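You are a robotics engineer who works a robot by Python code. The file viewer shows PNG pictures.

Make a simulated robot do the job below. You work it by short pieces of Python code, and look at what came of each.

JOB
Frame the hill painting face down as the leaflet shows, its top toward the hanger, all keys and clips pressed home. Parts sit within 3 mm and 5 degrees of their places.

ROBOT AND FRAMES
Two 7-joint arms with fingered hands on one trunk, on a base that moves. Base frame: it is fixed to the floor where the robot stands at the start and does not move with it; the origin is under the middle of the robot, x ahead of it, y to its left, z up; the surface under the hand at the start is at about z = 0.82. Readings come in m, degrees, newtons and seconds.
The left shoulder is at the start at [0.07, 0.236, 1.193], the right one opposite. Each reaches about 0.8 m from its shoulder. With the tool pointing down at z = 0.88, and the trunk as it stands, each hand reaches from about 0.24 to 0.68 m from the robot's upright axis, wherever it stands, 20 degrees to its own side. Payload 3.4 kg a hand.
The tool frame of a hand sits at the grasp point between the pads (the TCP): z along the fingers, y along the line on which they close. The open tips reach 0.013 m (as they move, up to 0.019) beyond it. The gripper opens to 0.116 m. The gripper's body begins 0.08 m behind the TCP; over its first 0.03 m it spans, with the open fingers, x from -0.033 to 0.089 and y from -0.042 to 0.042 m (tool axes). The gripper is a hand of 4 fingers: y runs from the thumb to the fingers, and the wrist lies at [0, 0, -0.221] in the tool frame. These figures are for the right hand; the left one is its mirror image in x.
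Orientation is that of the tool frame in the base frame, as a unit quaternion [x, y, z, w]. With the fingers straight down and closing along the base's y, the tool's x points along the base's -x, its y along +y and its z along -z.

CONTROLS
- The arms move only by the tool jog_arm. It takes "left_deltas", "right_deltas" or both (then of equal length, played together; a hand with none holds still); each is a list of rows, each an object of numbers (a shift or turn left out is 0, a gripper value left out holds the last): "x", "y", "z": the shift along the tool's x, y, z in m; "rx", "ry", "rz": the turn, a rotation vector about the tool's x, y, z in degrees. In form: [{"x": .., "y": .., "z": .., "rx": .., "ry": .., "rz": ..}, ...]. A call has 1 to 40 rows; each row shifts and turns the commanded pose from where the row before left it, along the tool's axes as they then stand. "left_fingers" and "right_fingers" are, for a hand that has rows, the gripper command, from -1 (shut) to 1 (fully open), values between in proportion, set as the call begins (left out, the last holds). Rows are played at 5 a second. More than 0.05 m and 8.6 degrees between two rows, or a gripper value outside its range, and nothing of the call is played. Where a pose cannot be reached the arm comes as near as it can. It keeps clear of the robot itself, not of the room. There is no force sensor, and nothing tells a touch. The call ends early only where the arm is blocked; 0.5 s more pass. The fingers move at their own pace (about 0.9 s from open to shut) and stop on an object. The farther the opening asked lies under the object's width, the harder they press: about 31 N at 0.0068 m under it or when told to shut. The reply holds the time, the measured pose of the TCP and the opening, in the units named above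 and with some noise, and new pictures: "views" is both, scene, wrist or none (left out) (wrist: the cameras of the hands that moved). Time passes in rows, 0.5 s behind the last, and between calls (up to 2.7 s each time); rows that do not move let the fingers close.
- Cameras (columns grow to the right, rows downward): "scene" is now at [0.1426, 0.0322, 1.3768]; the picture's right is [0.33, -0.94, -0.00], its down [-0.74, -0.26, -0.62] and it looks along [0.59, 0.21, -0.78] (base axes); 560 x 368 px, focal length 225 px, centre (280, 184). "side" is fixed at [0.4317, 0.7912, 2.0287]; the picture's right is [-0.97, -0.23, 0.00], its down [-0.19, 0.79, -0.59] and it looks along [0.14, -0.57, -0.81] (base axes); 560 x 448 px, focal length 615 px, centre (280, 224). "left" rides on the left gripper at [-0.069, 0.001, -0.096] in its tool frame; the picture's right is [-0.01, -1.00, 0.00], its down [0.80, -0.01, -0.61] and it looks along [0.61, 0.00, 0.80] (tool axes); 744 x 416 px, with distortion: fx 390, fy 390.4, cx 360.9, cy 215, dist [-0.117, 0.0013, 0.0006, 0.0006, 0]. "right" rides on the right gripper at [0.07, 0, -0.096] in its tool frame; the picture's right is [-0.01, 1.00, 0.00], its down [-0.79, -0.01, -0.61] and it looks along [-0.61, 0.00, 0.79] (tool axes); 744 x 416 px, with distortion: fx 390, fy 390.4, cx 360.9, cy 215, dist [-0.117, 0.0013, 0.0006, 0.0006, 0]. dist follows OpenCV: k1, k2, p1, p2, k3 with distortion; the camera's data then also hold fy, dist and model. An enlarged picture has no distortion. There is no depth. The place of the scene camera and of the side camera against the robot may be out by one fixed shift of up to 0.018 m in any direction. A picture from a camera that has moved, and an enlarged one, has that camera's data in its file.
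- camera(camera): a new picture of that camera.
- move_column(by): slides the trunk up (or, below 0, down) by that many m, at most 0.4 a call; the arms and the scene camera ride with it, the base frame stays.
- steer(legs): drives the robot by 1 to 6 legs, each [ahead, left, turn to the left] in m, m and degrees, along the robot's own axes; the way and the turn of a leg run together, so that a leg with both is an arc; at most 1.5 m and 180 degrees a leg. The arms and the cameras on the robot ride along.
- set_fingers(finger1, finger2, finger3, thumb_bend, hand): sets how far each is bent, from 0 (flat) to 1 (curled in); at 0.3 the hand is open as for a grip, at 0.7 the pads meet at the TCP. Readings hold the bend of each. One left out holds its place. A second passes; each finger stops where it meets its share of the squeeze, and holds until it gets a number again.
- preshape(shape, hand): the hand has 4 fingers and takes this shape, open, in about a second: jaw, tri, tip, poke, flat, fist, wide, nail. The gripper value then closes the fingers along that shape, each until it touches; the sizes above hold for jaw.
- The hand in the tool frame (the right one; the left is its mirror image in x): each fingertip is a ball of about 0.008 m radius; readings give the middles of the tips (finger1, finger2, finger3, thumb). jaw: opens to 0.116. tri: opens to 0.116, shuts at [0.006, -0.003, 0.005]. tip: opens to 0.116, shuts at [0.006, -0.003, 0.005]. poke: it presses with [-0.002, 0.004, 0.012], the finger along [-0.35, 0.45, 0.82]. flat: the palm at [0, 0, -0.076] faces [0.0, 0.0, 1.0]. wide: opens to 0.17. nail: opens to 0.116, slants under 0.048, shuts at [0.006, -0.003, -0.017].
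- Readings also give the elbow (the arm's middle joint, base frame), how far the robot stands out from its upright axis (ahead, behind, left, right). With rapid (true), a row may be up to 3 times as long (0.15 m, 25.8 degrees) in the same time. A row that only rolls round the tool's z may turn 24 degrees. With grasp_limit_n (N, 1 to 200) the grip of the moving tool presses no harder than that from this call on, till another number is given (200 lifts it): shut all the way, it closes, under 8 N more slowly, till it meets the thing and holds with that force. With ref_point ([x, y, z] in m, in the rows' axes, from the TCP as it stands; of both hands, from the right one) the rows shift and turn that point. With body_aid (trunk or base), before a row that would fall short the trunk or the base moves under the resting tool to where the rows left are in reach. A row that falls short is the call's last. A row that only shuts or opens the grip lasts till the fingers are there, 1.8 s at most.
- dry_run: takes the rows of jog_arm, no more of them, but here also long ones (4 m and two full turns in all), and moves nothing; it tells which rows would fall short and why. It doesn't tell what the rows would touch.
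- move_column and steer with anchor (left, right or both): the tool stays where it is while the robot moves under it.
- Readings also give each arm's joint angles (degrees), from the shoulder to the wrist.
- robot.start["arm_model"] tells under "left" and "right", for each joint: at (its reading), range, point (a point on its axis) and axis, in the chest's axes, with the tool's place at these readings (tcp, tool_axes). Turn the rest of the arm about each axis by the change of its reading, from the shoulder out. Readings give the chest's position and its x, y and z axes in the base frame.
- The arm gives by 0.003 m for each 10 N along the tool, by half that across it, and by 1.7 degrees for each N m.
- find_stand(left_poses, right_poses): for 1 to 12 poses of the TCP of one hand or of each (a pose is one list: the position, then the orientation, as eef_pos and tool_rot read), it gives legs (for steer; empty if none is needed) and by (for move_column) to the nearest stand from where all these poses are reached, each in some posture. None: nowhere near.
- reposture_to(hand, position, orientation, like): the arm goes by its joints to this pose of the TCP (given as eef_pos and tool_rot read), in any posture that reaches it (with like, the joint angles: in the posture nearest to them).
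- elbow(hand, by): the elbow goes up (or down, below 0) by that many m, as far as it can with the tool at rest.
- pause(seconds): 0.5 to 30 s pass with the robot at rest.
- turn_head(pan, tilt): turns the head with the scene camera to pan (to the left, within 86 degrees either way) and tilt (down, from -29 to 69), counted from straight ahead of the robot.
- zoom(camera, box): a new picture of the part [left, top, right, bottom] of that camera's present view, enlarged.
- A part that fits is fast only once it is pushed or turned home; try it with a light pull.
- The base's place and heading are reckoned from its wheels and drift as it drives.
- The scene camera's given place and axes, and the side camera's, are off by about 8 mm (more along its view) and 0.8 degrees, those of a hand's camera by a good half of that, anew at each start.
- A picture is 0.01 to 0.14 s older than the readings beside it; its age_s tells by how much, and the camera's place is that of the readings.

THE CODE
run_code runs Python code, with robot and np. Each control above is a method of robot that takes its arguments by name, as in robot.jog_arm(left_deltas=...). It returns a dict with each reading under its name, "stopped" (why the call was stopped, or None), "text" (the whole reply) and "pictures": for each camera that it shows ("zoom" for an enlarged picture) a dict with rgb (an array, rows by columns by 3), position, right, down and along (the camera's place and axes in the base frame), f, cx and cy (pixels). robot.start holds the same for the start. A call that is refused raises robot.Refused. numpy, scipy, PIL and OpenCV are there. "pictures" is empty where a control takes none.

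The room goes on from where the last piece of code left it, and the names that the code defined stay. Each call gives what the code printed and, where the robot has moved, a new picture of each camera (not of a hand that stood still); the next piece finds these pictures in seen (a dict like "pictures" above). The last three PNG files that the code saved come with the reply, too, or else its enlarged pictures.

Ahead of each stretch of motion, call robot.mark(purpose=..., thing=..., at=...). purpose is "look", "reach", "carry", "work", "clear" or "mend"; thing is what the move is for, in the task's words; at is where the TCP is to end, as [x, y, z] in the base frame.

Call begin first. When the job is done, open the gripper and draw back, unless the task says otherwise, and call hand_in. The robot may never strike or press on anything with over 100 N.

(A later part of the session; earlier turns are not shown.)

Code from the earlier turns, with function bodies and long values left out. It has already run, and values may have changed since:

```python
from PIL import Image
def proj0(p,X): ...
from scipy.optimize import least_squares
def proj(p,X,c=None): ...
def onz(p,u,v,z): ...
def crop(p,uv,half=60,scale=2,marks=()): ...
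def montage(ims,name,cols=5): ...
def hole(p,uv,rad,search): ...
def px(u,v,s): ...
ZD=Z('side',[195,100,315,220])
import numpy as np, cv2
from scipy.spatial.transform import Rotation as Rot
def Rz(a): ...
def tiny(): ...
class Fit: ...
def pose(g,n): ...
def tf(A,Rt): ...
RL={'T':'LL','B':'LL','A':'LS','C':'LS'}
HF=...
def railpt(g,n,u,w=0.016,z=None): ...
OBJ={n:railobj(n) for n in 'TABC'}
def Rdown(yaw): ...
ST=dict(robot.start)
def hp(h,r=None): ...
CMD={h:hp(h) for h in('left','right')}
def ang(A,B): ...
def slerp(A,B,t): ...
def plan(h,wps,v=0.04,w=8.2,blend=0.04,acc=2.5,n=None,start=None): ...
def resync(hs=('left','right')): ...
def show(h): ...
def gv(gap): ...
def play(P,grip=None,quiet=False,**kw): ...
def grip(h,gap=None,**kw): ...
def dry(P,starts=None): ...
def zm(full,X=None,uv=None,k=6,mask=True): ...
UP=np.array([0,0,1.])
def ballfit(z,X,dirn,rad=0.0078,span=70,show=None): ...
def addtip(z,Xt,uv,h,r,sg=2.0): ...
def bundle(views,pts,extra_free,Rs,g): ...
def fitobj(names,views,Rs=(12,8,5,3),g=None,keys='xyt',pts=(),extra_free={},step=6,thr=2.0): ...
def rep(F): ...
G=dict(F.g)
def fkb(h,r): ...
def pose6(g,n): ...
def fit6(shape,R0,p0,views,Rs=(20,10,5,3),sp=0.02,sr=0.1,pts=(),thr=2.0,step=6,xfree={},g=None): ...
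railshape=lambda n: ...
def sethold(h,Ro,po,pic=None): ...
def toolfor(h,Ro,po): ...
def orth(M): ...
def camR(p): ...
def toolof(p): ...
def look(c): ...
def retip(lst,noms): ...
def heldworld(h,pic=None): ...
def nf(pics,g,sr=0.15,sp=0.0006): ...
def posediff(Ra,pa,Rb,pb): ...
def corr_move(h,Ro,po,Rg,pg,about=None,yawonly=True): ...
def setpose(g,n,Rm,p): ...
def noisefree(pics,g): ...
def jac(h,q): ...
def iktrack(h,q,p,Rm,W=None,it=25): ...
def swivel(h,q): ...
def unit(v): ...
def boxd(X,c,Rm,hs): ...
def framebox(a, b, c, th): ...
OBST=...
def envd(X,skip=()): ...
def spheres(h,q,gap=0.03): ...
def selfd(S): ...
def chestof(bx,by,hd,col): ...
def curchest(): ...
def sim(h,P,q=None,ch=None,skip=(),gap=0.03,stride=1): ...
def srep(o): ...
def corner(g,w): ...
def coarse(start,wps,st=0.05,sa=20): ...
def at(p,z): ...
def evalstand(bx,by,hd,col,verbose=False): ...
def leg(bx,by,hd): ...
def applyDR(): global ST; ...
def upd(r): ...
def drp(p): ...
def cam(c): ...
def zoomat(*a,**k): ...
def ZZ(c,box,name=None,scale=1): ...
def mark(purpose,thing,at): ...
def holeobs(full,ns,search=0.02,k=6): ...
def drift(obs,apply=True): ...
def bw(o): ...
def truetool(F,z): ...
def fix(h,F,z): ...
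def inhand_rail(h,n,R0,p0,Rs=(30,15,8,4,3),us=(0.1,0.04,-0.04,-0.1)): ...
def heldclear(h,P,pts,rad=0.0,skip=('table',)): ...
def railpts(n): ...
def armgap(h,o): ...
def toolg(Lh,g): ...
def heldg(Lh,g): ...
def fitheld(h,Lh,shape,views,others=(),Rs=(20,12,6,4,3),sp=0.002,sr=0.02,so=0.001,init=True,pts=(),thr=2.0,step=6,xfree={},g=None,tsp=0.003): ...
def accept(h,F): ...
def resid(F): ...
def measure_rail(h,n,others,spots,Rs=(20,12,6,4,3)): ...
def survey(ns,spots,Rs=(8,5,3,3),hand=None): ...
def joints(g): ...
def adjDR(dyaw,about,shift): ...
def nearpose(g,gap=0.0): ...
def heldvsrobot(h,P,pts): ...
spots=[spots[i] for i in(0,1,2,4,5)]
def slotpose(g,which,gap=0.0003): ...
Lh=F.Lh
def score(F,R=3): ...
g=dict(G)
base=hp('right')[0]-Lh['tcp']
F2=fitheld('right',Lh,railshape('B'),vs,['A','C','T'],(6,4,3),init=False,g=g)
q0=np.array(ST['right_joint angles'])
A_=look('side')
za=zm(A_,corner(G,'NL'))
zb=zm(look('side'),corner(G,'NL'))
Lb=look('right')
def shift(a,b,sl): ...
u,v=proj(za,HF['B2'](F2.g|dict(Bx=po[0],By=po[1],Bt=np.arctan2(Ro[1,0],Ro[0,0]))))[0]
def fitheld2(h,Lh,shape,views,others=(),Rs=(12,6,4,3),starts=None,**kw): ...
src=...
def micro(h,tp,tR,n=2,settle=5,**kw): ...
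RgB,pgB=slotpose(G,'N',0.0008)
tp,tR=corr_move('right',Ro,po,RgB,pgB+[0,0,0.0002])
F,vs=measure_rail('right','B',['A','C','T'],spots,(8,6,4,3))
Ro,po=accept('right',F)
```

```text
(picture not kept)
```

```python
setpose(G,'B',Ro,po); p,Rm=CMD['right']
mark('clear','long rail without hanger',p+[0,0,0.04]); grip('right',0.046,quiet=True)
gC=railpt(G,'C',0,0.016,0.0200); yCc=np.degrees(G['Ct'])
wps=[(p+[0,0,0.045],Rm,0.03),(gC+[0,0,0.05],Rdown(yCc),0.03),(gC+[0,0,0.03],Rdown(yCc))]
P=plan('right',wps); o=sim('right',P,gap=0.046); print(len(P),srep(o),armgap('right',o))
mark('mend','second short rail',gC); play({'right':P+[P[-1]]*3})
def framespots(c): return [(c,corner(G,w)*0.85+0.15*(corner(G,'FL')+corner(G,'NR'))/2) for w in('FL','FR','NL','NR')]
F=survey(list('TACB'),framespots('side')+[('right',railpt(G,'C',u)) for u in(0.1,0.03,-0.04)]+[('scene',corner(G,'NL')+[0.03,-0.03,0]),('scene',railpt(G,'B',0))]); print(resid(F))
def take(F,ns):
    for n in ns:
        for a in 'xyt': G[n+a]=F.g[n+a]
def jrep(g): print({k:(float(v['gap']),float(v['slip'])) for k,v in joints(g).items()})
take(F,'TACB'); jrep(G); fix('right',F,[v[0] for v in F.vs if v[0]['cam']=='right'][0])
def between(g,n):
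    ks={'A':('FL','NL'),'C':('FR','NR'),'B':('NL','NR'),'T':('FL','FR')}[n]
    def f(x):
        h=dict(g); h[n+'x'],h[n+'y'],h[n+'t']=x; d=h['s']/2**.5; out=[]
        for k in ks:
            a,sa,b,sb=dict(FL=('T',1,'A',-1),FR=('T',-1,'C',1),NL=('A',1,'B',-1),NR=('C',-1,'B',1))[k]
            pa=tf(np.array([sa*(h[RL[a]]/2-d),d,0]),pose(h,a)); pb=tf(np.array([sb*(h[RL[b]]/2-d),d,0]),pose(h,b)); nn=unit(pose(h,a)[0]@np.array([sa,1,0])-pose(h,b)[0]@np.array([sb,1,0])); out.append(((pb-pa)@nn,(pb-pa)@np.cross(UP,nn)))
        return np.array([out[0][1],out[1][1],out[0][0]-out[1][0]])*1000
    x=least_squares(f,[g[n+'x'],g[n+'y'],g[n+'t']],x_scale=1e-3).x; return Rz(x[2]),np.array([x[0],x[1],g['zt']])
for n in 'AC':
    h=dict(G); setpose(h,n,*between(G,n)); print(n,posediff(*pose(G,n),*between(G,n))); jrep(h)
```

```text
15 ({'e': 0.0, 'self': 0.03, 'lim': 11.71, 'leaf': 0.031, 'table': 0.046}, [82.0, 15.0, -132.0, 115.0, 60.0, -56.0, 45.0]) 0.089
right t 78.4 p [ 0.4306 -0.0398  0.8696] err mm [ 0.1 -1.9 -1.1] deg [-0.11 -0.12 -0.05] gap 0.0465 q [79.5, 16.6, -129.8, 115.1, 58.3, -57.9, 43.7] elb [ 0.602 -0.224  1.266] chest [ 0.1745 -0.1106  1.3334]
[('si', 'T', 112, 0.21), ('si', 'A', 107, 0.14), ('si', 'T', 109, 0.25), ('si', 'C', 91, 0.34), ('si', 'A', 111, 0.16), ('si', 'B', 117, 0.28), ('si', 'C', 60, 0.27), ('si', 'B', 39, 0.29), ('ri', 'T', 125, 0.6), ('ri', 'C', 116, 0.28), ('ri', 'T', 5, 0.09), ('ri', 'C', 71, 0.15), ('ri', 'C', 40, 0.25), ('sc', 'A', 141, 0.14), ('sc', 'B', 100, 0.3), ('sc', 'C', 33, 0.38), ('sc', 'B', 130, 0.11)]
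{'FL': (0.17, -1.16), 'FR': (0.17, 1.03), 'NL': (4.56, 0.9), 'NR': (2.3, 0.57)}
true-cmd [ 0.79 -0.33  0.31] [0.02 0.2  0.01] true-reading [0.73 1.56 1.38] [0.13 0.32 0.05]
A (array([-1.76, -1.59,  0.  ]), array([0. , 0. , 0.8]))
{'FL': (1.33, -0.0), 'FR': (0.17, 1.03), 'NL': (1.33, 0.0), 'NR': (2.3, 0.57)}
C (array([-1.37,  0.22,  0.  ]), array([ 0. ,  0. , -0.1]))
{'FL': (0.17, -1.16), 'FR': (1.0, 0.0), 'NL': (4.56, 0.9), 'NR': (1.0, 0.0)}
at 78 s; pictures: scene, right, side, t.png
```

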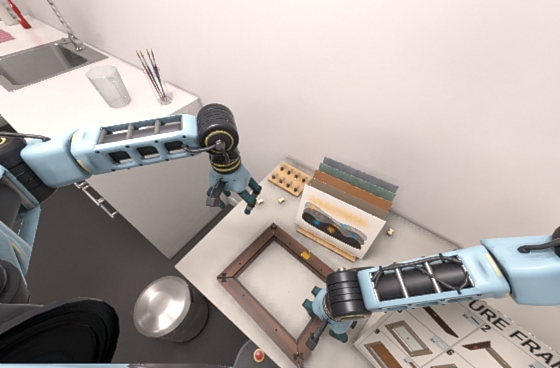

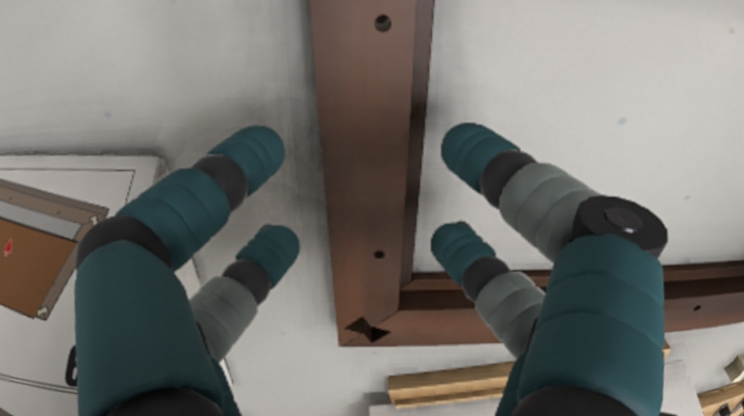

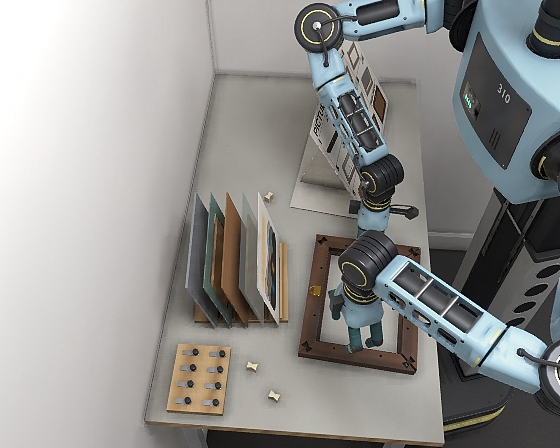

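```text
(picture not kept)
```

```python
def gripfor(Rr,pr,z=0.0198): return tf(np.array([0,0.016,z]),(Rr,pr)),np.degrees(np.arctan2(Rr[1,0],Rr[0,0]))
Rc,pc=between(G,'C'); gC,yCc=gripfor(Rc,pc); gC=gC+[0.0012,-0.0003,0]
Ra,pa=between(G,'A'); gA,yAa=gripfor(Ra,pa); gA=gA+[0.0015,0.0004,0]
resync(['left'])
PL=plan('left',[(gA+[0,0,0.06],Rdown(yAa),0.03),(gA+[0,0,0.02],Rdown(yAa))],v=0.035); o=sim('left',PL,gap=0.05); print(srep(o),armgap('left',o))
PR=plan('right',[(gC+[0,0,0.015],Rdown(yCc)),(gC,Rdown(yCc))],v=0.01,blend=0.008,n=len(PL))
mark('mend','short rails',gA); play({'left':PL+[PL[-1]]*4,'right':PR})
def handspots(h,n): return [(h,railpt(G,n,u)) for u in((0.1,0.03,-0.04) if n=='C' else(-0.1,-0.03,0.04))]
F=survey(list('TACB'),framespots('side')+handspots('right','C')+handspots('left','A')); print(resid(F)); jrep(F.g)
for h in('left','right'): fix(h,F,[v[0] for v in F.vs if v[0]['cam']==h][0])
print(posediff(CMD['right'][1],CMD['right'][0],Rdown(yCc),gC),posediff(CMD['left'][1],CMD['left'][0],Rdown(yAa),gA))
```

```text
({'e': 0.0, 'lim': 23.718, 'table': 0.063}, [46.0, 52.0, -86.0, 107.0, -126.0, 70.0, 129.0]) 0.141
left t 80.9 p [0.4099 0.231  0.8621] err mm [ 0.5 -0.5  1.6] deg [ 0.11  0.12 -0.07] gap 0.05 q [45.4, 51.5, -84.8, 107.4, -126.7, 70.7, 128.8] elb [0.164 0.366 1.198] chest [ 0.1744 -0.1105  1.3334]
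right t 80.9 p [ 0.4303 -0.0393  0.8396] err mm [-0.1 -1.3 -0.9] deg [ 0.   -0.11  0.05] gap 0.0465 q [72.5, 17.0, -128.5, 109.7, 54.2, -58.2, 41.3] elb [ 0.59  -0.233  1.236] chest [ 0.1744 -0.1105  1.3334]
[('si', 'T', 112, 0.17), ('si', 'A', 98, 0.28), ('si', 'T', 109, 0.2), ('si', 'C', 120, 0.36), ('si', 'A', 92, 0.23), ('si', 'B', 71, 0.19), ('si', 'C', 116, 0.19), ('si', 'B', 98, 0.21), ('ri', 'T', 135, 0.58), ('ri', 'C', 139, 0.13), ('ri', 'T', 6, 0.3), ('ri', 'C', 75, 0.2), ('ri', 'C', 37, 0.09), ('le', 'T', 118, 0.69), ('le', 'A', 116, 0.42), ('le', 'T', 14, 0.86), ('le', 'A', 76, 0.4), ('le', 'A', 39, 0.11)]
{'FL': (0.19, -0.94), 'FR': (0.13, 1.09), 'NL': (4.5, 0.99), 'NR': (2.32, 0.62)}
true-cmd [0.33 0.31 1.45] [0.28 0.08 0.06] true-reading [-0.13  0.81 -0.18] [ 0.17 -0.04  0.13]
true-cmd [-0.62 -0.11  0.28] [0.05 0.25 0.07] true-reading [-0.49  1.16  1.15] [0.05 0.36 0.03]
(array([ 0.62,  0.11, -0.28]), array([-0.05, -0.25, -0.07])) (array([ -0.33,  -0.31, -21.45]), array([-0.28, -0.08, -0.06]))
at 81 s; pictures: scene, right, left, side, t.png
```

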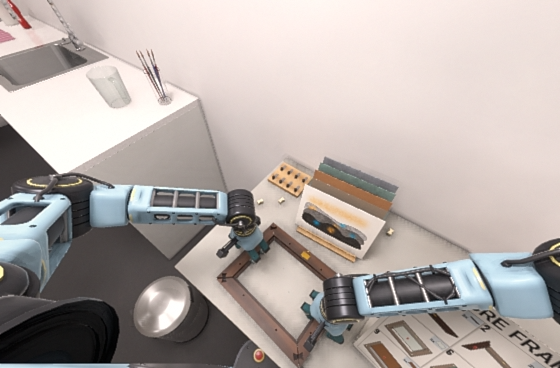

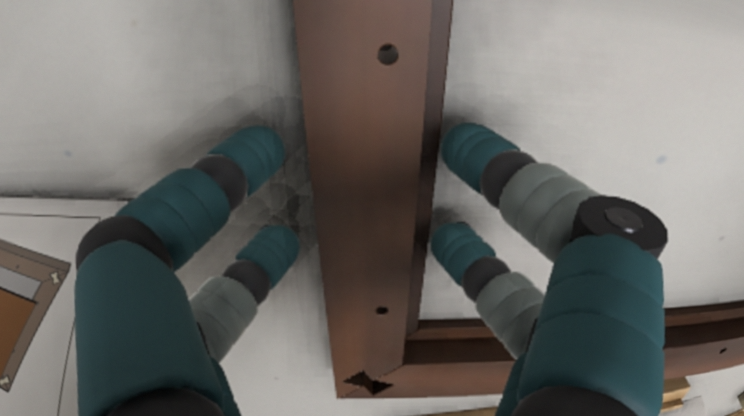

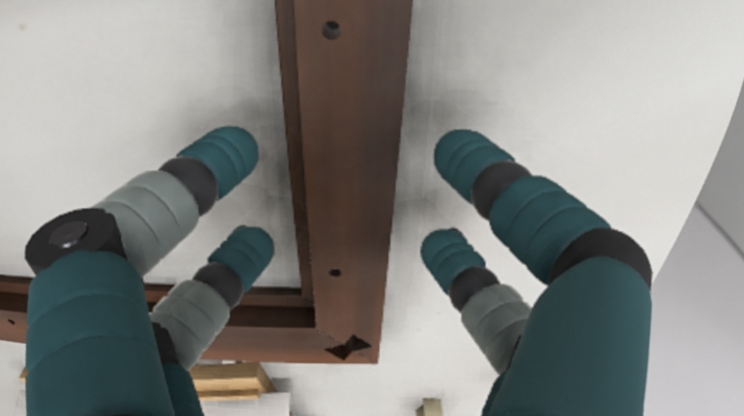

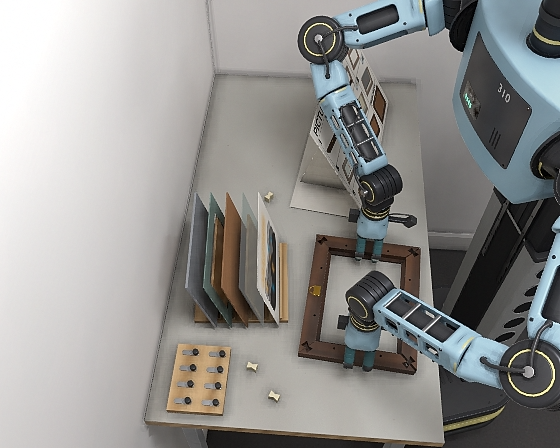

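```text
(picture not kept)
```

```python
take(F,'TACB')
PL=plan('left',[(gA+[0,0,0.01],Rdown(yAa)),(gA,Rdown(yAa))],v=0.01,blend=0.005)
play({'left':PL+[PL[-1]]*5,'right':[CMD['right']]},{'right':-1.},grasp_limit_n=12)
F=survey(list('TACB'),framespots('side')+handspots('right','C')+handspots('left','A')); print(resid(F)); jrep(F.g); take(F,'TACB')
for h in('left','right'): fix(h,F,[v[0] for v in F.vs if v[0]['cam']==h][0])
print('C',posediff(*pose(G,'C'),*between(G,'C')),'left',posediff(CMD['left'][1],CMD['left'][0],Rdown(yAa),gA))
```

```text
left t 83.0 p [0.41   0.2317 0.8413] err mm [0.6 0.2 0.8] deg [ 0.11  0.12 -0.07] gap 0.05 q [43.7, 49.9, -85.6, 103.9, -128.3, 68.2, 128.2] elb [0.165 0.36  1.192] chest [ 0.1745 -0.1105  1.3334]
right t 83.0 p [ 0.4303 -0.0393  0.8394] err mm [ 0.5 -1.2 -1.3] deg [-0.05 -0.25 -0.03] gap 0.0273 q [72.5, 17.0, -128.5, 109.6, 54.3, -58.2, 41.3] elb [ 0.59  -0.233  1.236] chest [ 0.1745 -0.1105  1.3334]
[('si', 'T', 112, 0.2), ('si', 'A', 94, 0.34), ('si', 'T', 109, 0.26), ('si', 'C', 127, 0.53), ('si', 'A', 87, 0.28), ('si', 'B', 63, 0.2), ('si', 'C', 117, 0.24), ('si', 'B', 107, 0.24), ('ri', 'T', 136, 0.5), ('ri', 'C', 140, 0.23), ('ri', 'T', 6, 0.4), ('ri', 'C', 46, 0.16), ('ri', 'C', 33, 0.14), ('le', 'T', 131, 0.93), ('le', 'A', 145, 0.34), ('le', 'T', 20, 0.85), ('le', 'A', 90, 0.37), ('le', 'A', 38, 0.17)]
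{'FL': (0.14, -0.81), 'FR': (0.06, 1.41), 'NL': (4.49, 1.02), 'NR': (1.85, 1.42)}
true-cmd [-0.91  0.5   0.11] [0.09 0.1  0.08] true-reading [-1.47  0.3  -0.71] [-0.02 -0.02  0.14]
true-cmd [ 0.03 -0.08 -0.14] [0.03 0.08 0.06] true-reading [-0.46  1.08  1.21] [0.09 0.32 0.09]
C (array([-1.56, -0.13,  0.  ]), array([0. , 0. , 0.2])) left (array([ 0.91, -0.5 , -0.11]), array([-0.09, -0.1 , -0.08]))
at 83 s; pictures: scene, right, left, side, t.png
```

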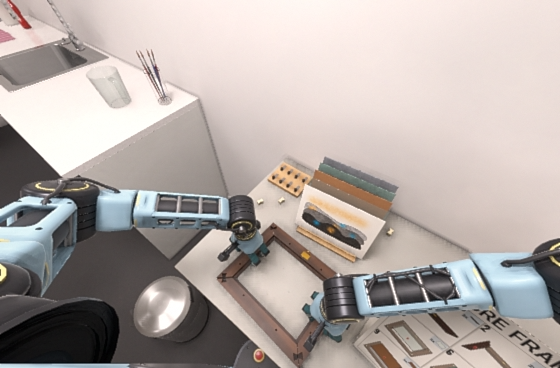

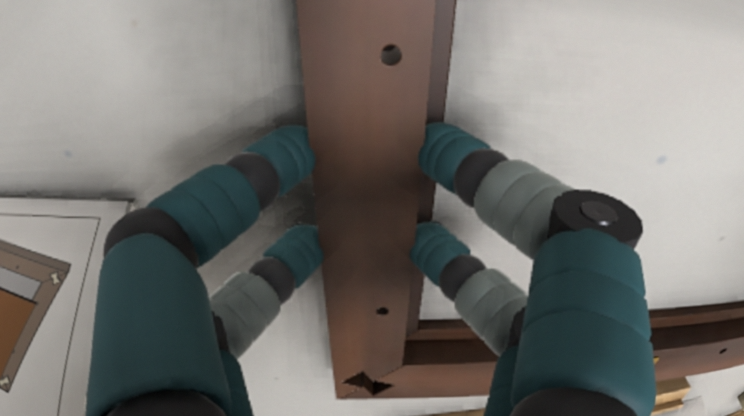

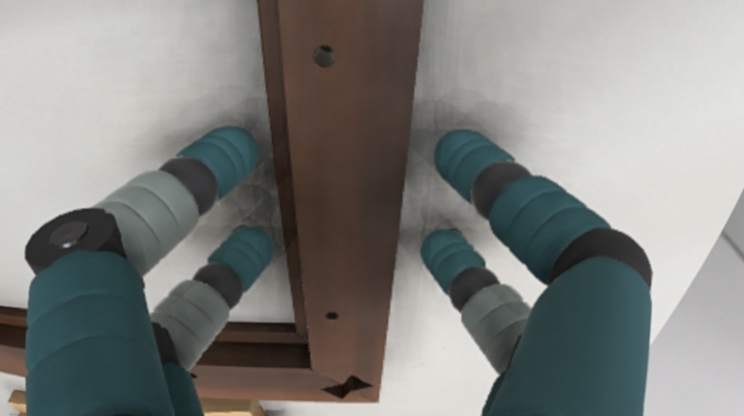

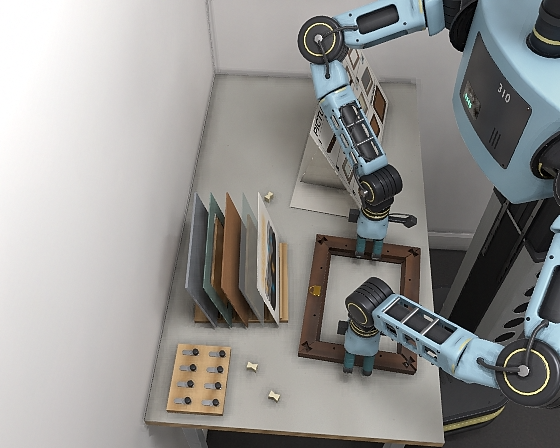

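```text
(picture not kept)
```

```python
def shiftrail(h,n,gain=1.0,dz=0.0):
    Ro,po=pose(G,n); Rg,pg=between(G,n); tp,tR=corr_move(h,Ro,po,Rg,pg); p,Rm=CMD[h]; tp=p+(tp-p)*gain+[0,0,dz]; tR=slerp(Rm,tR,gain)
    return [(p+(tp-p)*t,slerp(Rm,tR,t)) for t in(0.5,1)]+[(tp,tR)]*6
play({'right':shiftrail('right','C',1.0,0.0002),'left':[CMD['left']]},{'left':-1.},grasp_limit_n=12)
def resurvey():
    F=survey(list('TACB'),framespots('side')+handspots('right','C')+handspots('left','A')); jrep(F.g); take(F,'TACB')
    F2=fitobj(list('TACB'),[v for v in F.vs if v[0]['cam']=='side'],(4,3,3),step=3); jrep(F2.g)
    for h in('left','right'): fix(h,F,[v[0] for v in F.vs if v[0]['cam']==h][0])
    print('C',posediff(*pose(G,'C'),*between(G,'C')),'A',posediff(*pose(G,'A'),*between(G,'A'))); return F
F=resurvey()
```

```text
right t 84.7 p [ 0.4299 -0.0378  0.8412] err mm [1.7 0.6 0.4] deg [-0.2  -0.33 -0.29] gap 0.0271 q [72.4, 16.8, -128.3, 109.6, 54.3, -58.4, 41.4] elb [ 0.593 -0.232  1.236] chest [ 0.1746 -0.1105  1.3334]
left t 84.7 p [0.41   0.2317 0.841 ] err mm [ 1.5 -0.3  0.4] deg [ 0.02  0.02 -0.14] gap 0.0287 q [43.7, 49.8, -85.6, 103.9, -128.3, 68.2, 128.2] elb [0.165 0.36  1.192] chest [ 0.1746 -0.1105  1.3334]
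{'FL': (0.17, -0.88), 'FR': (0.05, 1.21), 'NL': (4.5, 1.0), 'NR': (0.86, 2.12)}
{'FL': (0.37, -1.21), 'FR': (0.76, 0.62), 'NL': (4.51, 0.95), 'NR': (0.31, 1.59)}
true-cmd [ 0.26 -0.01 -0.41] [0.18 0.03 0.  ] true-reading [-1.21  0.29 -0.83] [0.15 0.   0.14]
true-cmd [ 1.43  0.83 -0.29] [ 0.42  0.14 -0.38] true-reading [-0.23  0.27 -0.68] [ 0.62  0.47 -0.09]
C (array([-1.27, -0.75,  0.  ]), array([0.  , 0.  , 0.49])) A (array([-1.63, -1.45,  0.  ]), array([0.  , 0.  , 0.86]))
at 85 s; pictures: scene, left, side, t.png
```

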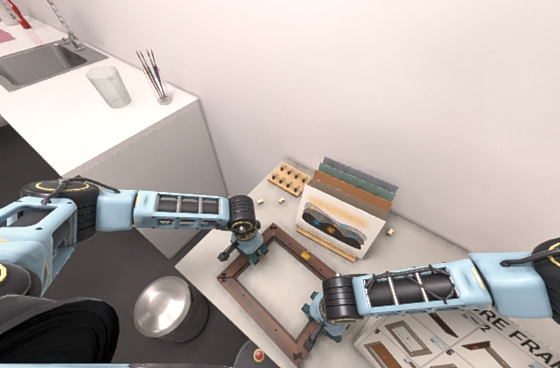

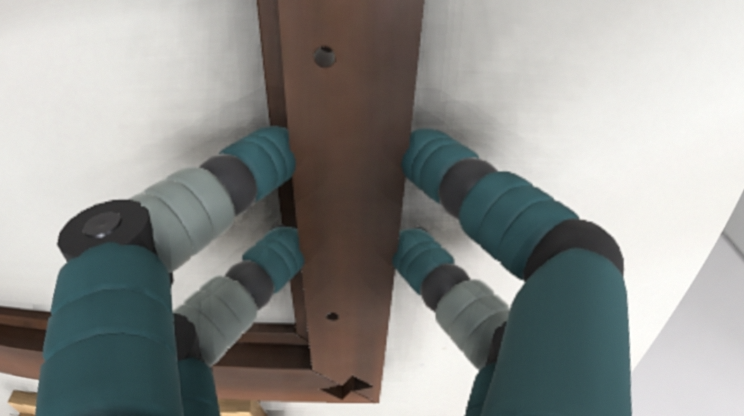

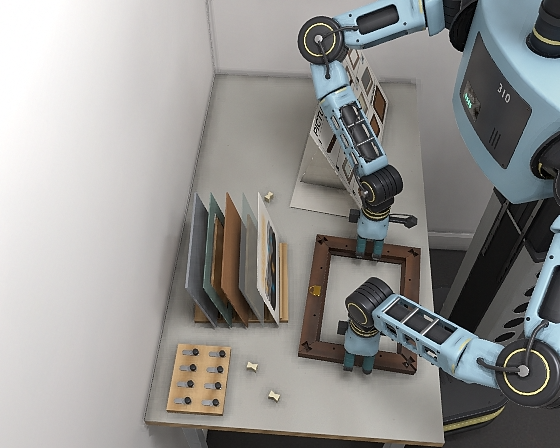

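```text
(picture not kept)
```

```python
def pose(g,n):
    Rm=Rz(g[n+'t'])
    if g.get(n+'r',0) or g.get(n+'p',0): Rm=Rm@Rot.from_rotvec([g.get(n+'r',0),g.get(n+'p',0),0]).as_matrix()
    return Rm,np.array([g[n+'x'],g[n+'y'],g['zt']+g.get(n+'z',0)])
def fit_frame(vs,held,g,Rs=(8,5,3,3)):
    g=dict(g); xf=nf([v[0] for v in vs],g,0.3,0.004); pri={}
    for n in held:
        for a,s_ in(('z',0.0007),('r',0.02),('p',0.006)): g.setdefault(n+a,0.); xf[n+a]=s_; pri[n+a]=0.
    F=Fit(g,{**{n+a:0.05 for n in 'TACB' for a in 'xyt'},**xf},OBJ,vs,prior=pri); F.run(Rs,step=4); F.vs=vs; F.sc=score(F); return F
vs=F.vs+[(zm(look('scene'),X),list('TACB')) for X in(corner(G,'NL')+[0.02,-0.04,0],railpt(G,'T',0.05),railpt(G,'B',0.08))]
for dz in(0,0.001):
    g=dict(F.g); g['Cz']=dz; F3=fit_frame(vs,'AC',g); jrep(F3.g); print(F3.sc,{k:round(F3.g[k]*(1000 if k[1]=='z' else 57.3),2) for k in['Az','Ar','Ap','Cz','Cr','Cp']},[x[3] for x in resid(F3)])
D=look('side'); ims=[crop(z,proj(z,corner(G,w))[0],70,2.5) for w in('FL','FR','NL','NR') for z in[zm(D,corner(G,w))]]
for h,w in(('left','FL'),('right','FR')):
    z=zm(look(h),corner(G,w),k=6); ims.append(crop(z,proj(z,corner(G,w))[0]-[0,60],175,1))
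montage(ims,'a.png',4)
```

```text
{'FL': (-0.06, -1.04), 'FR': (0.34, 0.08), 'NL': (4.62, 0.9), 'NR': (0.25, 1.45)}
1787.3451734735743 {'Az': 0.02, 'Ar': -0.12, 'Ap': -0.09, 'Cz': 0.52, 'Cr': -0.2, 'Cp': -0.3} [0.26, 0.44, 0.15, 0.18, 0.1, 0.2, 0.22, 0.28, 0.67, 0.31, 0.3, 0.19, 0.4, 0.55, 0.33, 0.4, 0.25, 0.33, 0.15, 0.35, 0.2, 0.24, 0.73, 0.38]
{'FL': (-0.06, -1.04), 'FR': (0.34, 0.08), 'NL': (4.62, 0.9), 'NR': (0.25, 1.45)}
1788.4773666292308 {'Az': 0.02, 'Ar': -0.12, 'Ap': -0.09, 'Cz': 0.53, 'Cr': -0.21, 'Cp': -0.29} [0.26, 0.44, 0.15, 0.17, 0.1, 0.22, 0.22, 0.27, 0.65, 0.3, 0.32, 0.18, 0.38, 0.55, 0.33, 0.41, 0.25, 0.33, 0.16, 0.34, 0.2, 0.25, 0.73, 0.41]
at 85 s; pictures: t.png, a.png
```

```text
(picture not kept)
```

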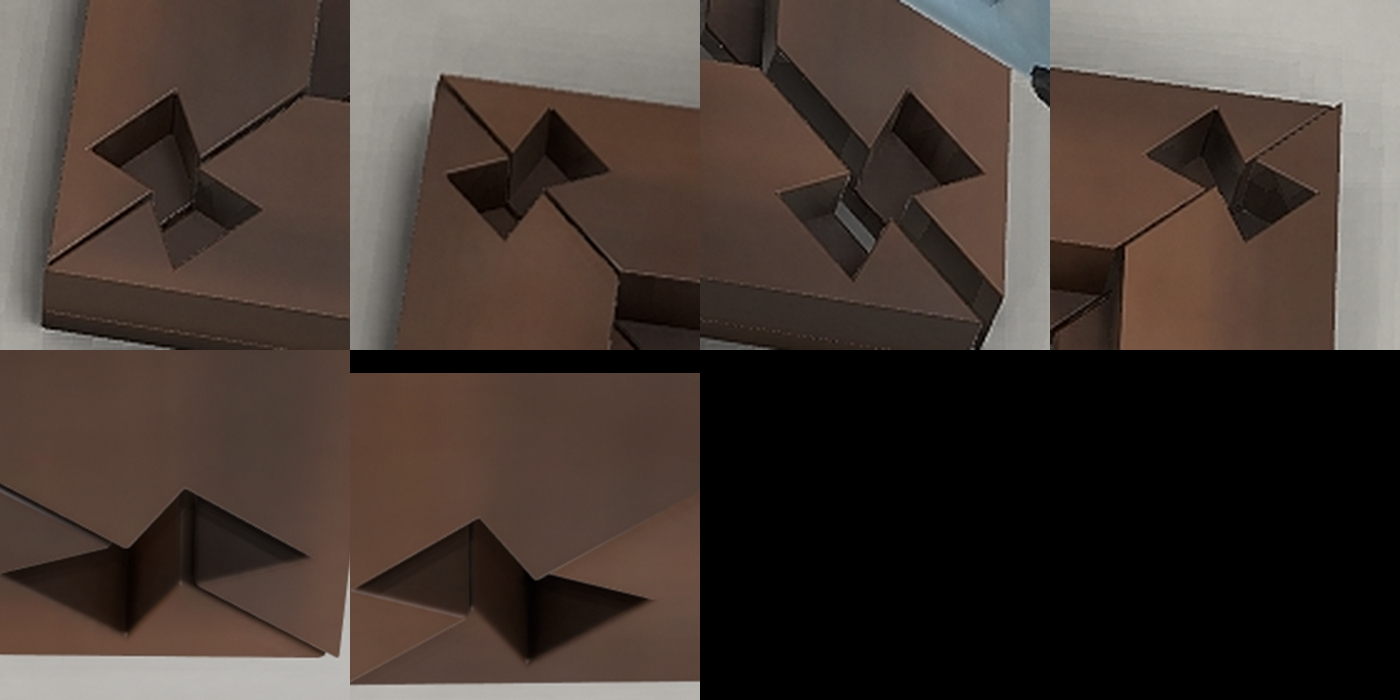

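```python
def take6(F):
    for n in 'TACB':
        for a in 'xytzrp':
            if n+a in F.free: G[n+a]=F.g[n+a]
take6(F3)
def shiftrail(h,n,gain=1.0,dz=0.0002):
    Ro,po=pose(G,n); Rg,pg=between(G,n); print(n,posediff(Ro,po,Rg,pg)); c0=tf(np.array([0,0.016,0.02]),(Ro,po)); c1=tf(np.array([0,0.016,0.02]),(Rg,pg))+[0,0,dz]
    rv=Rot.from_matrix(Rg@Ro.T).as_rotvec()*[0.5,0.5,1]; p,Rm=CMD[h]; tp=p+(c1-c0)*gain; tR=Rot.from_rotvec(rv*gain).as_matrix()@Rm
    return [(p+(tp-p)*t,slerp(Rm,tR,t)) for t in(0.33,0.67,1)]+[(tp,tR)]*6
play({'right':shiftrail('right','C',0.7),'left':shiftrail('left','A',0.9)},quiet=True)
def resurvey(held='AC',hands=(('right','C'),('left','A'))):
    fulls={c:look(c) for c in ['side','scene']+[h for h,_ in hands]}; vs=[]
    for c,X in framespots('side')+sum([handspots(h,n) for h,n in hands],[])+[('scene',X) for X in(corner(G,'NL')+[0.02,-0.04,0],railpt(G,'T',0.05),railpt(G,'B',0.08))]:
        vs.append((zm(fulls[c],np.array(X),k=6 if c in('side','scene') else 4),list('TACB')))
    g=dict(G); F=fitobj(list('TACB'),[v for v in vs if v[0]['cam']=='side'],(8,5),g=g); g=F.g
    F=Fit(g,nf([v[0] for v in vs],g,0.3,0.004),OBJ,[v for v in vs if v[0]['cam']!='side']); F.run((25,12,6))
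    F=fit_frame(vs,held,F.g,(10,6,4,3,3)); jrep(F.g); take6(F); print(round(F.sc),{k:round(F.g[k]*(1000 if k[1]=='z' else 57.3),2) for k in F.free if len(k)==2 and k[1] in 'zrp'},max(x[3] for x in resid(F)))
    for n in held: print(n,posediff(*pose(G,n),*between(G,n)))
    ims=[crop(z,proj(z,corner(G,w))[0],70,2.5) for w,(z,_) in zip(('FL','FR','NL','NR'),vs)]; montage(ims,'a.png',4); return F
F=resurvey()
```

```text
C (array([-0.45, -0.94, -0.53]), array([0.19, 0.31, 0.31]))
A (array([-1.82, -1.55, -0.02]), array([-0.11, -0.09,  0.88]))
{'FL': (1.46, -0.29), 'FR': (1.09, 0.87), 'NL': (1.22, -0.4), 'NR': (1.17, 0.66)}
1888 {'Az': 0.29, 'Ar': 0.48, 'Ap': 0.07, 'Cz': -0.0, 'Cr': -0.33, 'Cp': -0.1} 0.61
A (array([-0.15,  0.23, -0.29]), array([ 0.47,  0.11, -0.18]))
C (array([-0.54,  0.21,  0.  ]), array([0.32, 0.13, 0.28]))
at 87 s; pictures: scene, side, t.png, a.png
```

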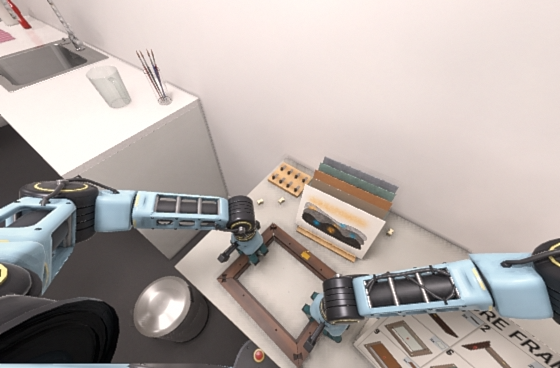

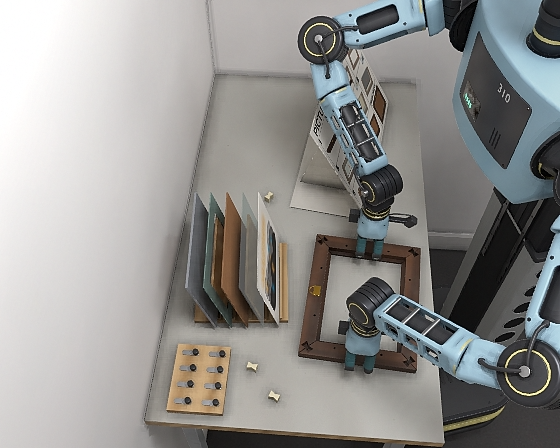

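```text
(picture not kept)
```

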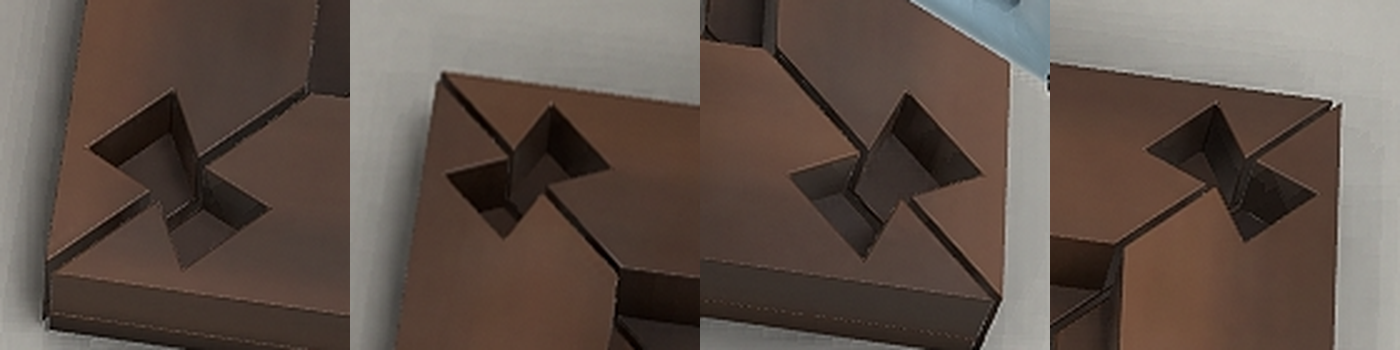

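```python
play({'right':shiftrail('right','C',0.9,0.0001),'left':[CMD['left']]},{'left':gv(0.05)},quiet=True)
for a in 'zrp': G['A'+a]=0.
F=resurvey('C')
```

```text
C (array([-0.54,  0.21,  0.  ]), array([0.32, 0.13, 0.28]))
{'FL': (1.64, -0.41), 'FR': (1.38, -0.27), 'NL': (0.5, -1.15), 'NR': (1.35, -1.0)}
1876 {'Cz': 0.19, 'Cr': -0.04, 'Cp': -0.29} 1.41
C (array([ 0.25,  0.55, -0.19]), array([ 0.01,  0.3 , -0.24]))
at 89 s; pictures: scene, left, side, t.png, a.png
```

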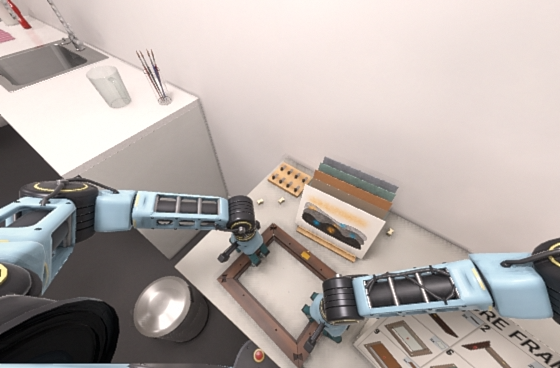

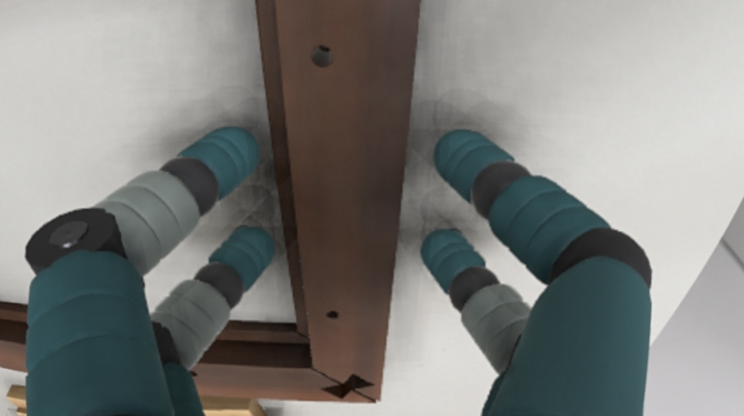

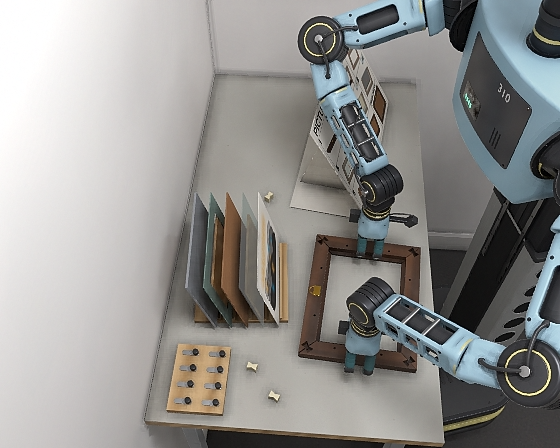

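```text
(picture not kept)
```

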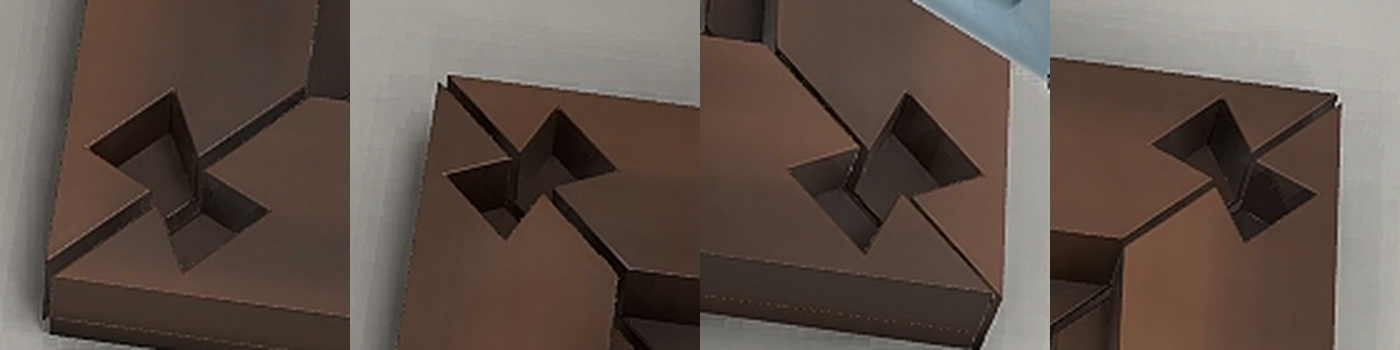

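```python
mark('clear','short rails',CMD['right'][0]+[0,0,0.07])
play({'right':[CMD['right']]*3},{'right':gv(0.046)},quiet=True)
play({h:plan(h,[(CMD[h][0]+[0,0,0.07],CMD[h][1])],v=0.03) for h in('left','right')},quiet=True)
mark('reach','key',[G['K4x'],G['K4y'],0.838])
r=upd(robot.preshape(shape='tip',hand='right')); print(ST['right_fingertips'],ST['right_bend'],ST['right_finger_gap'])
for a in 'zrp': G['C'+a]=0.
F=resurvey('')
D=look('side'); z=zm(D,CMD['right'][0]+[0,0,0.06],k=4); z2=zm(look('scene'),CMD['right'][0]+[0,0,0.04],k=4); montage([Image.fromarray(z['rgb']),Image.fromarray(z2['rgb'])],'b.png',2)
```

```text
[[0.0188, 0.0639, 0.0045], [-0.0186, 0.065, 0.0043], [-0.0188, -0.0651, 0.0056], [0.0189, -0.0643, 0.0048]] [0.31, 0.31, 0.31, 0.3] 0.1158
{'FL': (1.73, -0.46), 'FR': (0.9, -0.97), 'NL': (0.39, -1.13), 'NR': (1.6, -1.37)}
2001 {} 0.42
at 92 s; pictures: scene, right, left, side, a.png, t.png, b.png
```

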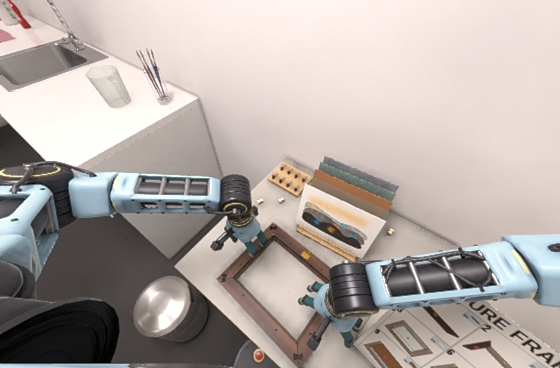

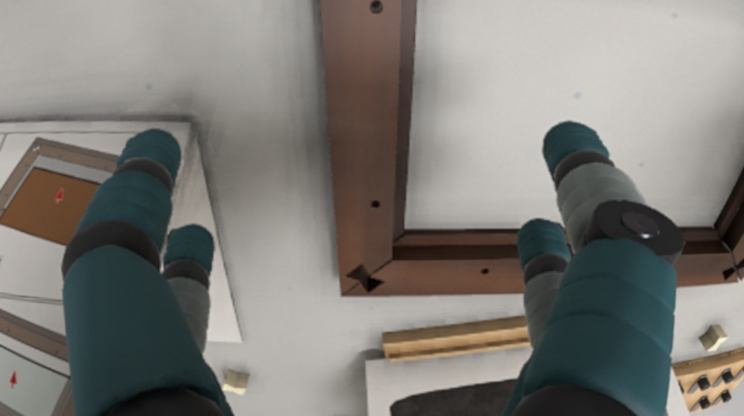

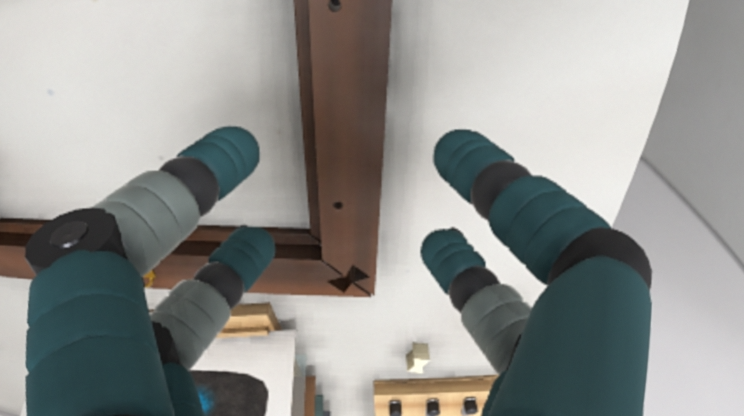

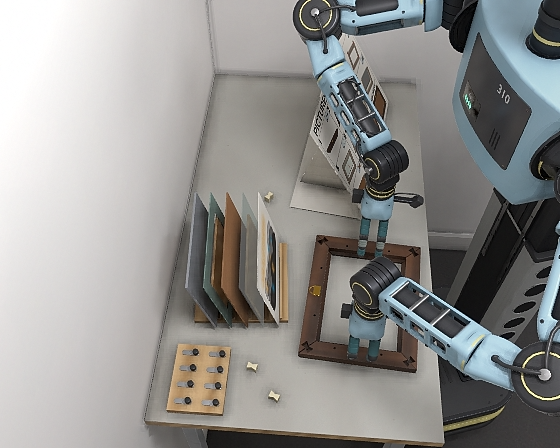

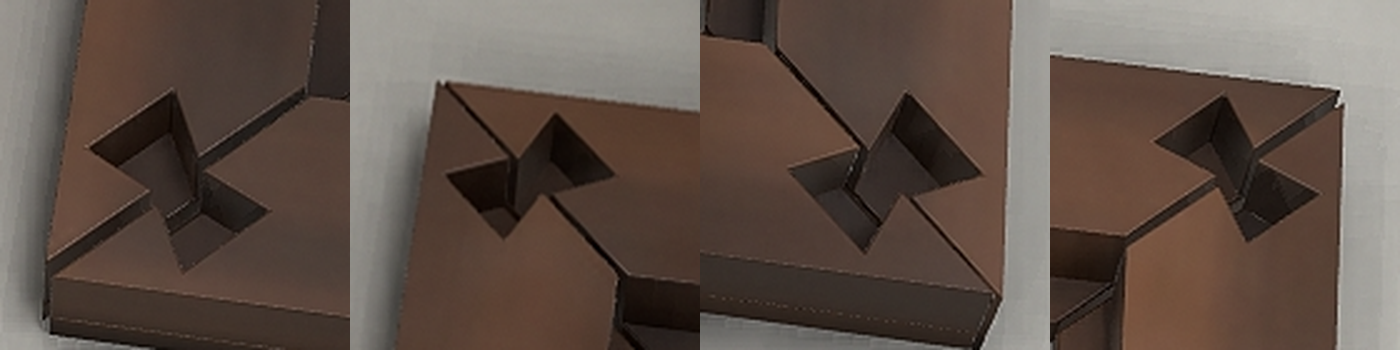

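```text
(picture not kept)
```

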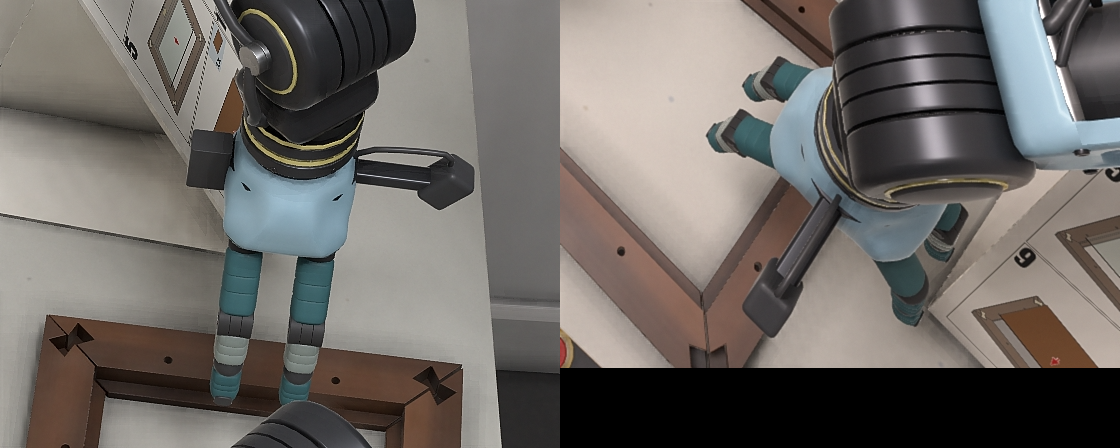

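```python
def keyc(n,z=0.0125): return np.array([G[n+'x'],G[n+'y'],G['zt']+z])
k4=keyc('K4'); resync(['right']); p,Rm=CMD['right']
for yaw in(68,-22,-112):
    R4=Rdown(yaw); t4=k4-R4@[0.019,0,0.005]
    wps=[(np.array([0.43,-0.01,1.02]),Rm,0.06),(np.array([0.55,0.0,1.08]),slerp(Rm,R4,0.3),0.06),(np.array([0.70,-0.08,1.06]),R4,0.08),(t4+[0,0,0.1],R4),(t4,R4)]
    P=plan('right',wps,v=0.045); o=sim('right',P,gap=0.03); print(yaw,len(P),srep(o))
k3=keyc('K3')
for yaw,tilt in((90,0),(90,20),(-90,20),(0,0),(180,0)):
    R3=Rot.from_rotvec([np.radians(tilt),0,0]).as_matrix()@Rdown(yaw)
    for px_ in(0.019,-0.019):
        t3=k3-R3@[px_,0,0.005]; wps=[(np.array([0.43,-0.01,1.02]),Rm,0.06),(np.array([0.55,0.0,1.08]),slerp(Rm,R3,0.3),0.06),(np.array([0.76,-0.09,1.06]),R3,0.08),(t3+[0,-0.04,0.1],R3),(t3,R3)]
        P=plan('right',wps,v=0.045); o=sim('right',P,gap=0.03); print('K3',yaw,tilt,px_,len(P),srep(o))
tiny()
```

```text
68 18 ({'e': 0.0, 'self': 0.056, 'lim': 17.753, 'leaf': 0.036, 'leafback': 0.012, 'sP': 0.048, 'sGl': 0.059, 'sBk': 0.065, 'table': 0.04}, [74.0, 39.0, -118.0, 80.0, 82.0, -51.0, -84.0])
-22 17 ({'e': 0.0, 'self': 0.056, 'lim': 17.773, 'leaf': 0.021, 'leafback': 0.008, 'sP': 0.05, 'sGl': 0.051, 'sBk': 0.065, 'table': 0.04}, [74.0, 43.0, -118.0, 80.0, 83.0, -50.0, 2.0])
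-112 24 ({'e': 0.0, 'self': 0.056, 'lim': 17.717, 'leaf': 0.021, 'leafback': -0.009, 'sP': 0.054, 'sGl': 0.055, 'sBk': 0.062, 'table': 0.04}, [74.0, 46.0, -119.0, 88.0, 78.0, -50.0, 98.0])
K3 90 0 0.019 20 ({'e': 0.008, 'self': 0.056, 'lim': 0.0, 'leaf': 0.028, 'leafback': 0.079, 'sP': 0.048, 'sGl': 0.029, 'sBk': -0.001, 'sM': -0.01, 'sFi': -0.007, 'wall': 0.017, 'table': 0.041}, [62.0, -3.0, -104.0, 2.0, 101.0, -62.0, -147.0])
K3 90 0 -0.019 20 ({'e': 0.0, 'self': 0.056, 'lim': 17.701, 'leaf': 0.05, 'leafback': 0.08, 'sP': 0.059, 'sGl': 0.046, 'sBk': 0.028, 'sM': 0.014, 'sFi': 0.016, 'wall': 0.022, 'table': 0.04}, [67.0, 16.0, -108.0, 33.0, 98.0, -58.0, -134.0])
K3 90 20 0.019 20 ({'e': 0.0, 'self': 0.056, 'lim': 16.971, 'leaf': 0.043, 'leafback': 0.079, 'sP': 0.056, 'sGl': 0.034, 'sBk': 0.009, 'sM': 0.012, 'sFi': 0.007, 'wall': 0.018, 'table': 0.038}, [66.0, 25.0, -104.0, 44.0, 111.0, -44.0, -144.0])
K3 90 20 -0.019 20 ({'e': 0.0, 'self': 0.056, 'lim': 16.982, 'leaf': 0.042, 'leafback': 0.078, 'sP': 0.064, 'sGl': 0.054, 'sBk': 0.04, 'sM': 0.039, 'sFi': 0.04, 'wall': 0.024, 'table': 0.025}, [64.0, 30.0, -105.0, 47.0, 112.0, -42.0, -147.0])
K3 -90 20 0.019 21 ({'e': 0.0, 'self': 0.056, 'lim': 17.516, 'leaf': 0.026, 'leafback': 0.069, 'sP': 0.062, 'sGl': 0.054, 'sBk': 0.033, 'sM': 0.016, 'sFi': 0.023, 'wall': 0.024, 'table': 0.025}, [63.0, 30.0, -102.0, 47.0, 110.0, -42.0, 33.0])
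K3 -90 20 -0.019 21 ({'e': 0.0, 'self': 0.056, 'lim': 17.48, 'leaf': 0.026, 'leafback': 0.07, 'sP': 0.056, 'sGl': 0.034, 'sBk': 0.009, 'sM': -0.012, 'sFi': -0.004, 'wall': 0.018, 'table': 0.038}, [65.0, 25.0, -102.0, 44.0, 109.0, -44.0, 36.0])
K3 0 0 0.019 18 ({'e': 0.017, 'self': 0.056, 'lim': 4.154, 'leaf': 0.032, 'leafback': 0.073, 'sP': 0.03, 'sGl': 0.02, 'sBk': 0.027, 'sM': 0.011, 'sFi': -0.006, 'wall': 0.011, 'table': 0.041}, [63.0, 1.0, -104.0, 6.0, 103.0, -62.0, -58.0])
K3 0 0 -0.019 18 ({'e': 0.0, 'self': 0.056, 'lim': 17.769, 'leaf': 0.036, 'leafback': 0.074, 'sP': 0.007, 'sGl': 0.011, 'sBk': 0.006, 'sM': -0.013, 'sFi': -0.007, 'wall': 0.045, 'table': 0.04}, [68.0, 16.0, -109.0, 39.0, 96.0, -58.0, -38.0])
K3 180 0 0.019 30 ({'e': 0.11, 'self': 0.056, 'lim': 0.0, 'leaf': 0.035, 'leafback': 0.056, 'sP': 0.005, 'sGl': 0.002, 'sBk': -0.013, 'sM': -0.01, 'sFi': 0.019, 'wall': 0.052, 'table': 0.036}, [88.0, 16.0, -147.0, 73.0, 88.0, -31.0, -172.0])
K3 180 0 -0.019 31 ({'e': 0.171, 'self': 0.056, 'lim': 0.0, 'leaf': 0.036, 'leafback': 0.063, 'sP': 0.019, 'sGl': 0.014, 'sBk': 0.009, 'sM': -0.006, 'sFi': 0.002, 'wall': 0.038, 'table': 0.035}, [87.0, 16.0, -147.0, 69.0, 87.0, -30.0, -172.0])
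at 92 s; pictures: t.png
```

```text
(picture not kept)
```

```python
sb=onz(ZD,*px(900,610,2),0.823); print('strut corner',sb); OBST['leafback']=framebox(np.array([0.585,sb[1],1.05]),np.array([0.59,-0.47,1.05]),sb,0.006)
y4=np.degrees(G['K4t']); R4=Rdown(y4); t4=k4-R4@[0.019,0,0.005]
wps=[(np.array([0.43,-0.015,1.02]),Rm,0.06),(np.array([0.55,0.0,1.08]),slerp(Rm,R4,0.3),0.06),(np.array([0.705,-0.08,1.06]),R4,0.08),(t4+[0,0,0.1],R4),(t4+[0,0,0.035],R4)]
P=plan('right',wps,v=0.045); o=sim('right',P,gap=0.03); print(len(P),srep(o),armgap('right',o))
mark('reach','key',t4); play({'right':P+[P[-1]]*2},{'right':gv(0.026)}); print(ST['right_fingertips'],ST['right_bend'])
```

```text
strut corner [ 0.625 -0.205  0.823]
17 ({'e': 0.0, 'self': 0.055, 'lim': 17.018, 'leaf': 0.036, 'leafback': 0.047, 'sP': 0.048, 'sGl': 0.059, 'sBk': 0.068, 'table': 0.075}, [78.0, 43.0, -117.0, 87.0, 82.0, -55.0, -83.0]) 0.133
right t 96.6 p [ 0.6951 -0.1157  0.8711] err mm [-0.6 -0.3 -2.1] deg [0.16 0.38 0.  ] gap 0.026 q [77.5, 42.8, -116.8, 86.0, 82.0, -54.4, -83.2] elb [ 0.603 -0.344  1.273] chest [ 0.1745 -0.1121  1.332 ]
[[0.019, 0.0216, 0.0042], [-0.0184, 0.0213, 0.0042], [-0.019, -0.0217, 0.0049], [0.0195, -0.0212, 0.0054]] [0.61, 0.61, 0.61, 0.61]
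at 97 s; pictures: scene, right, side
```

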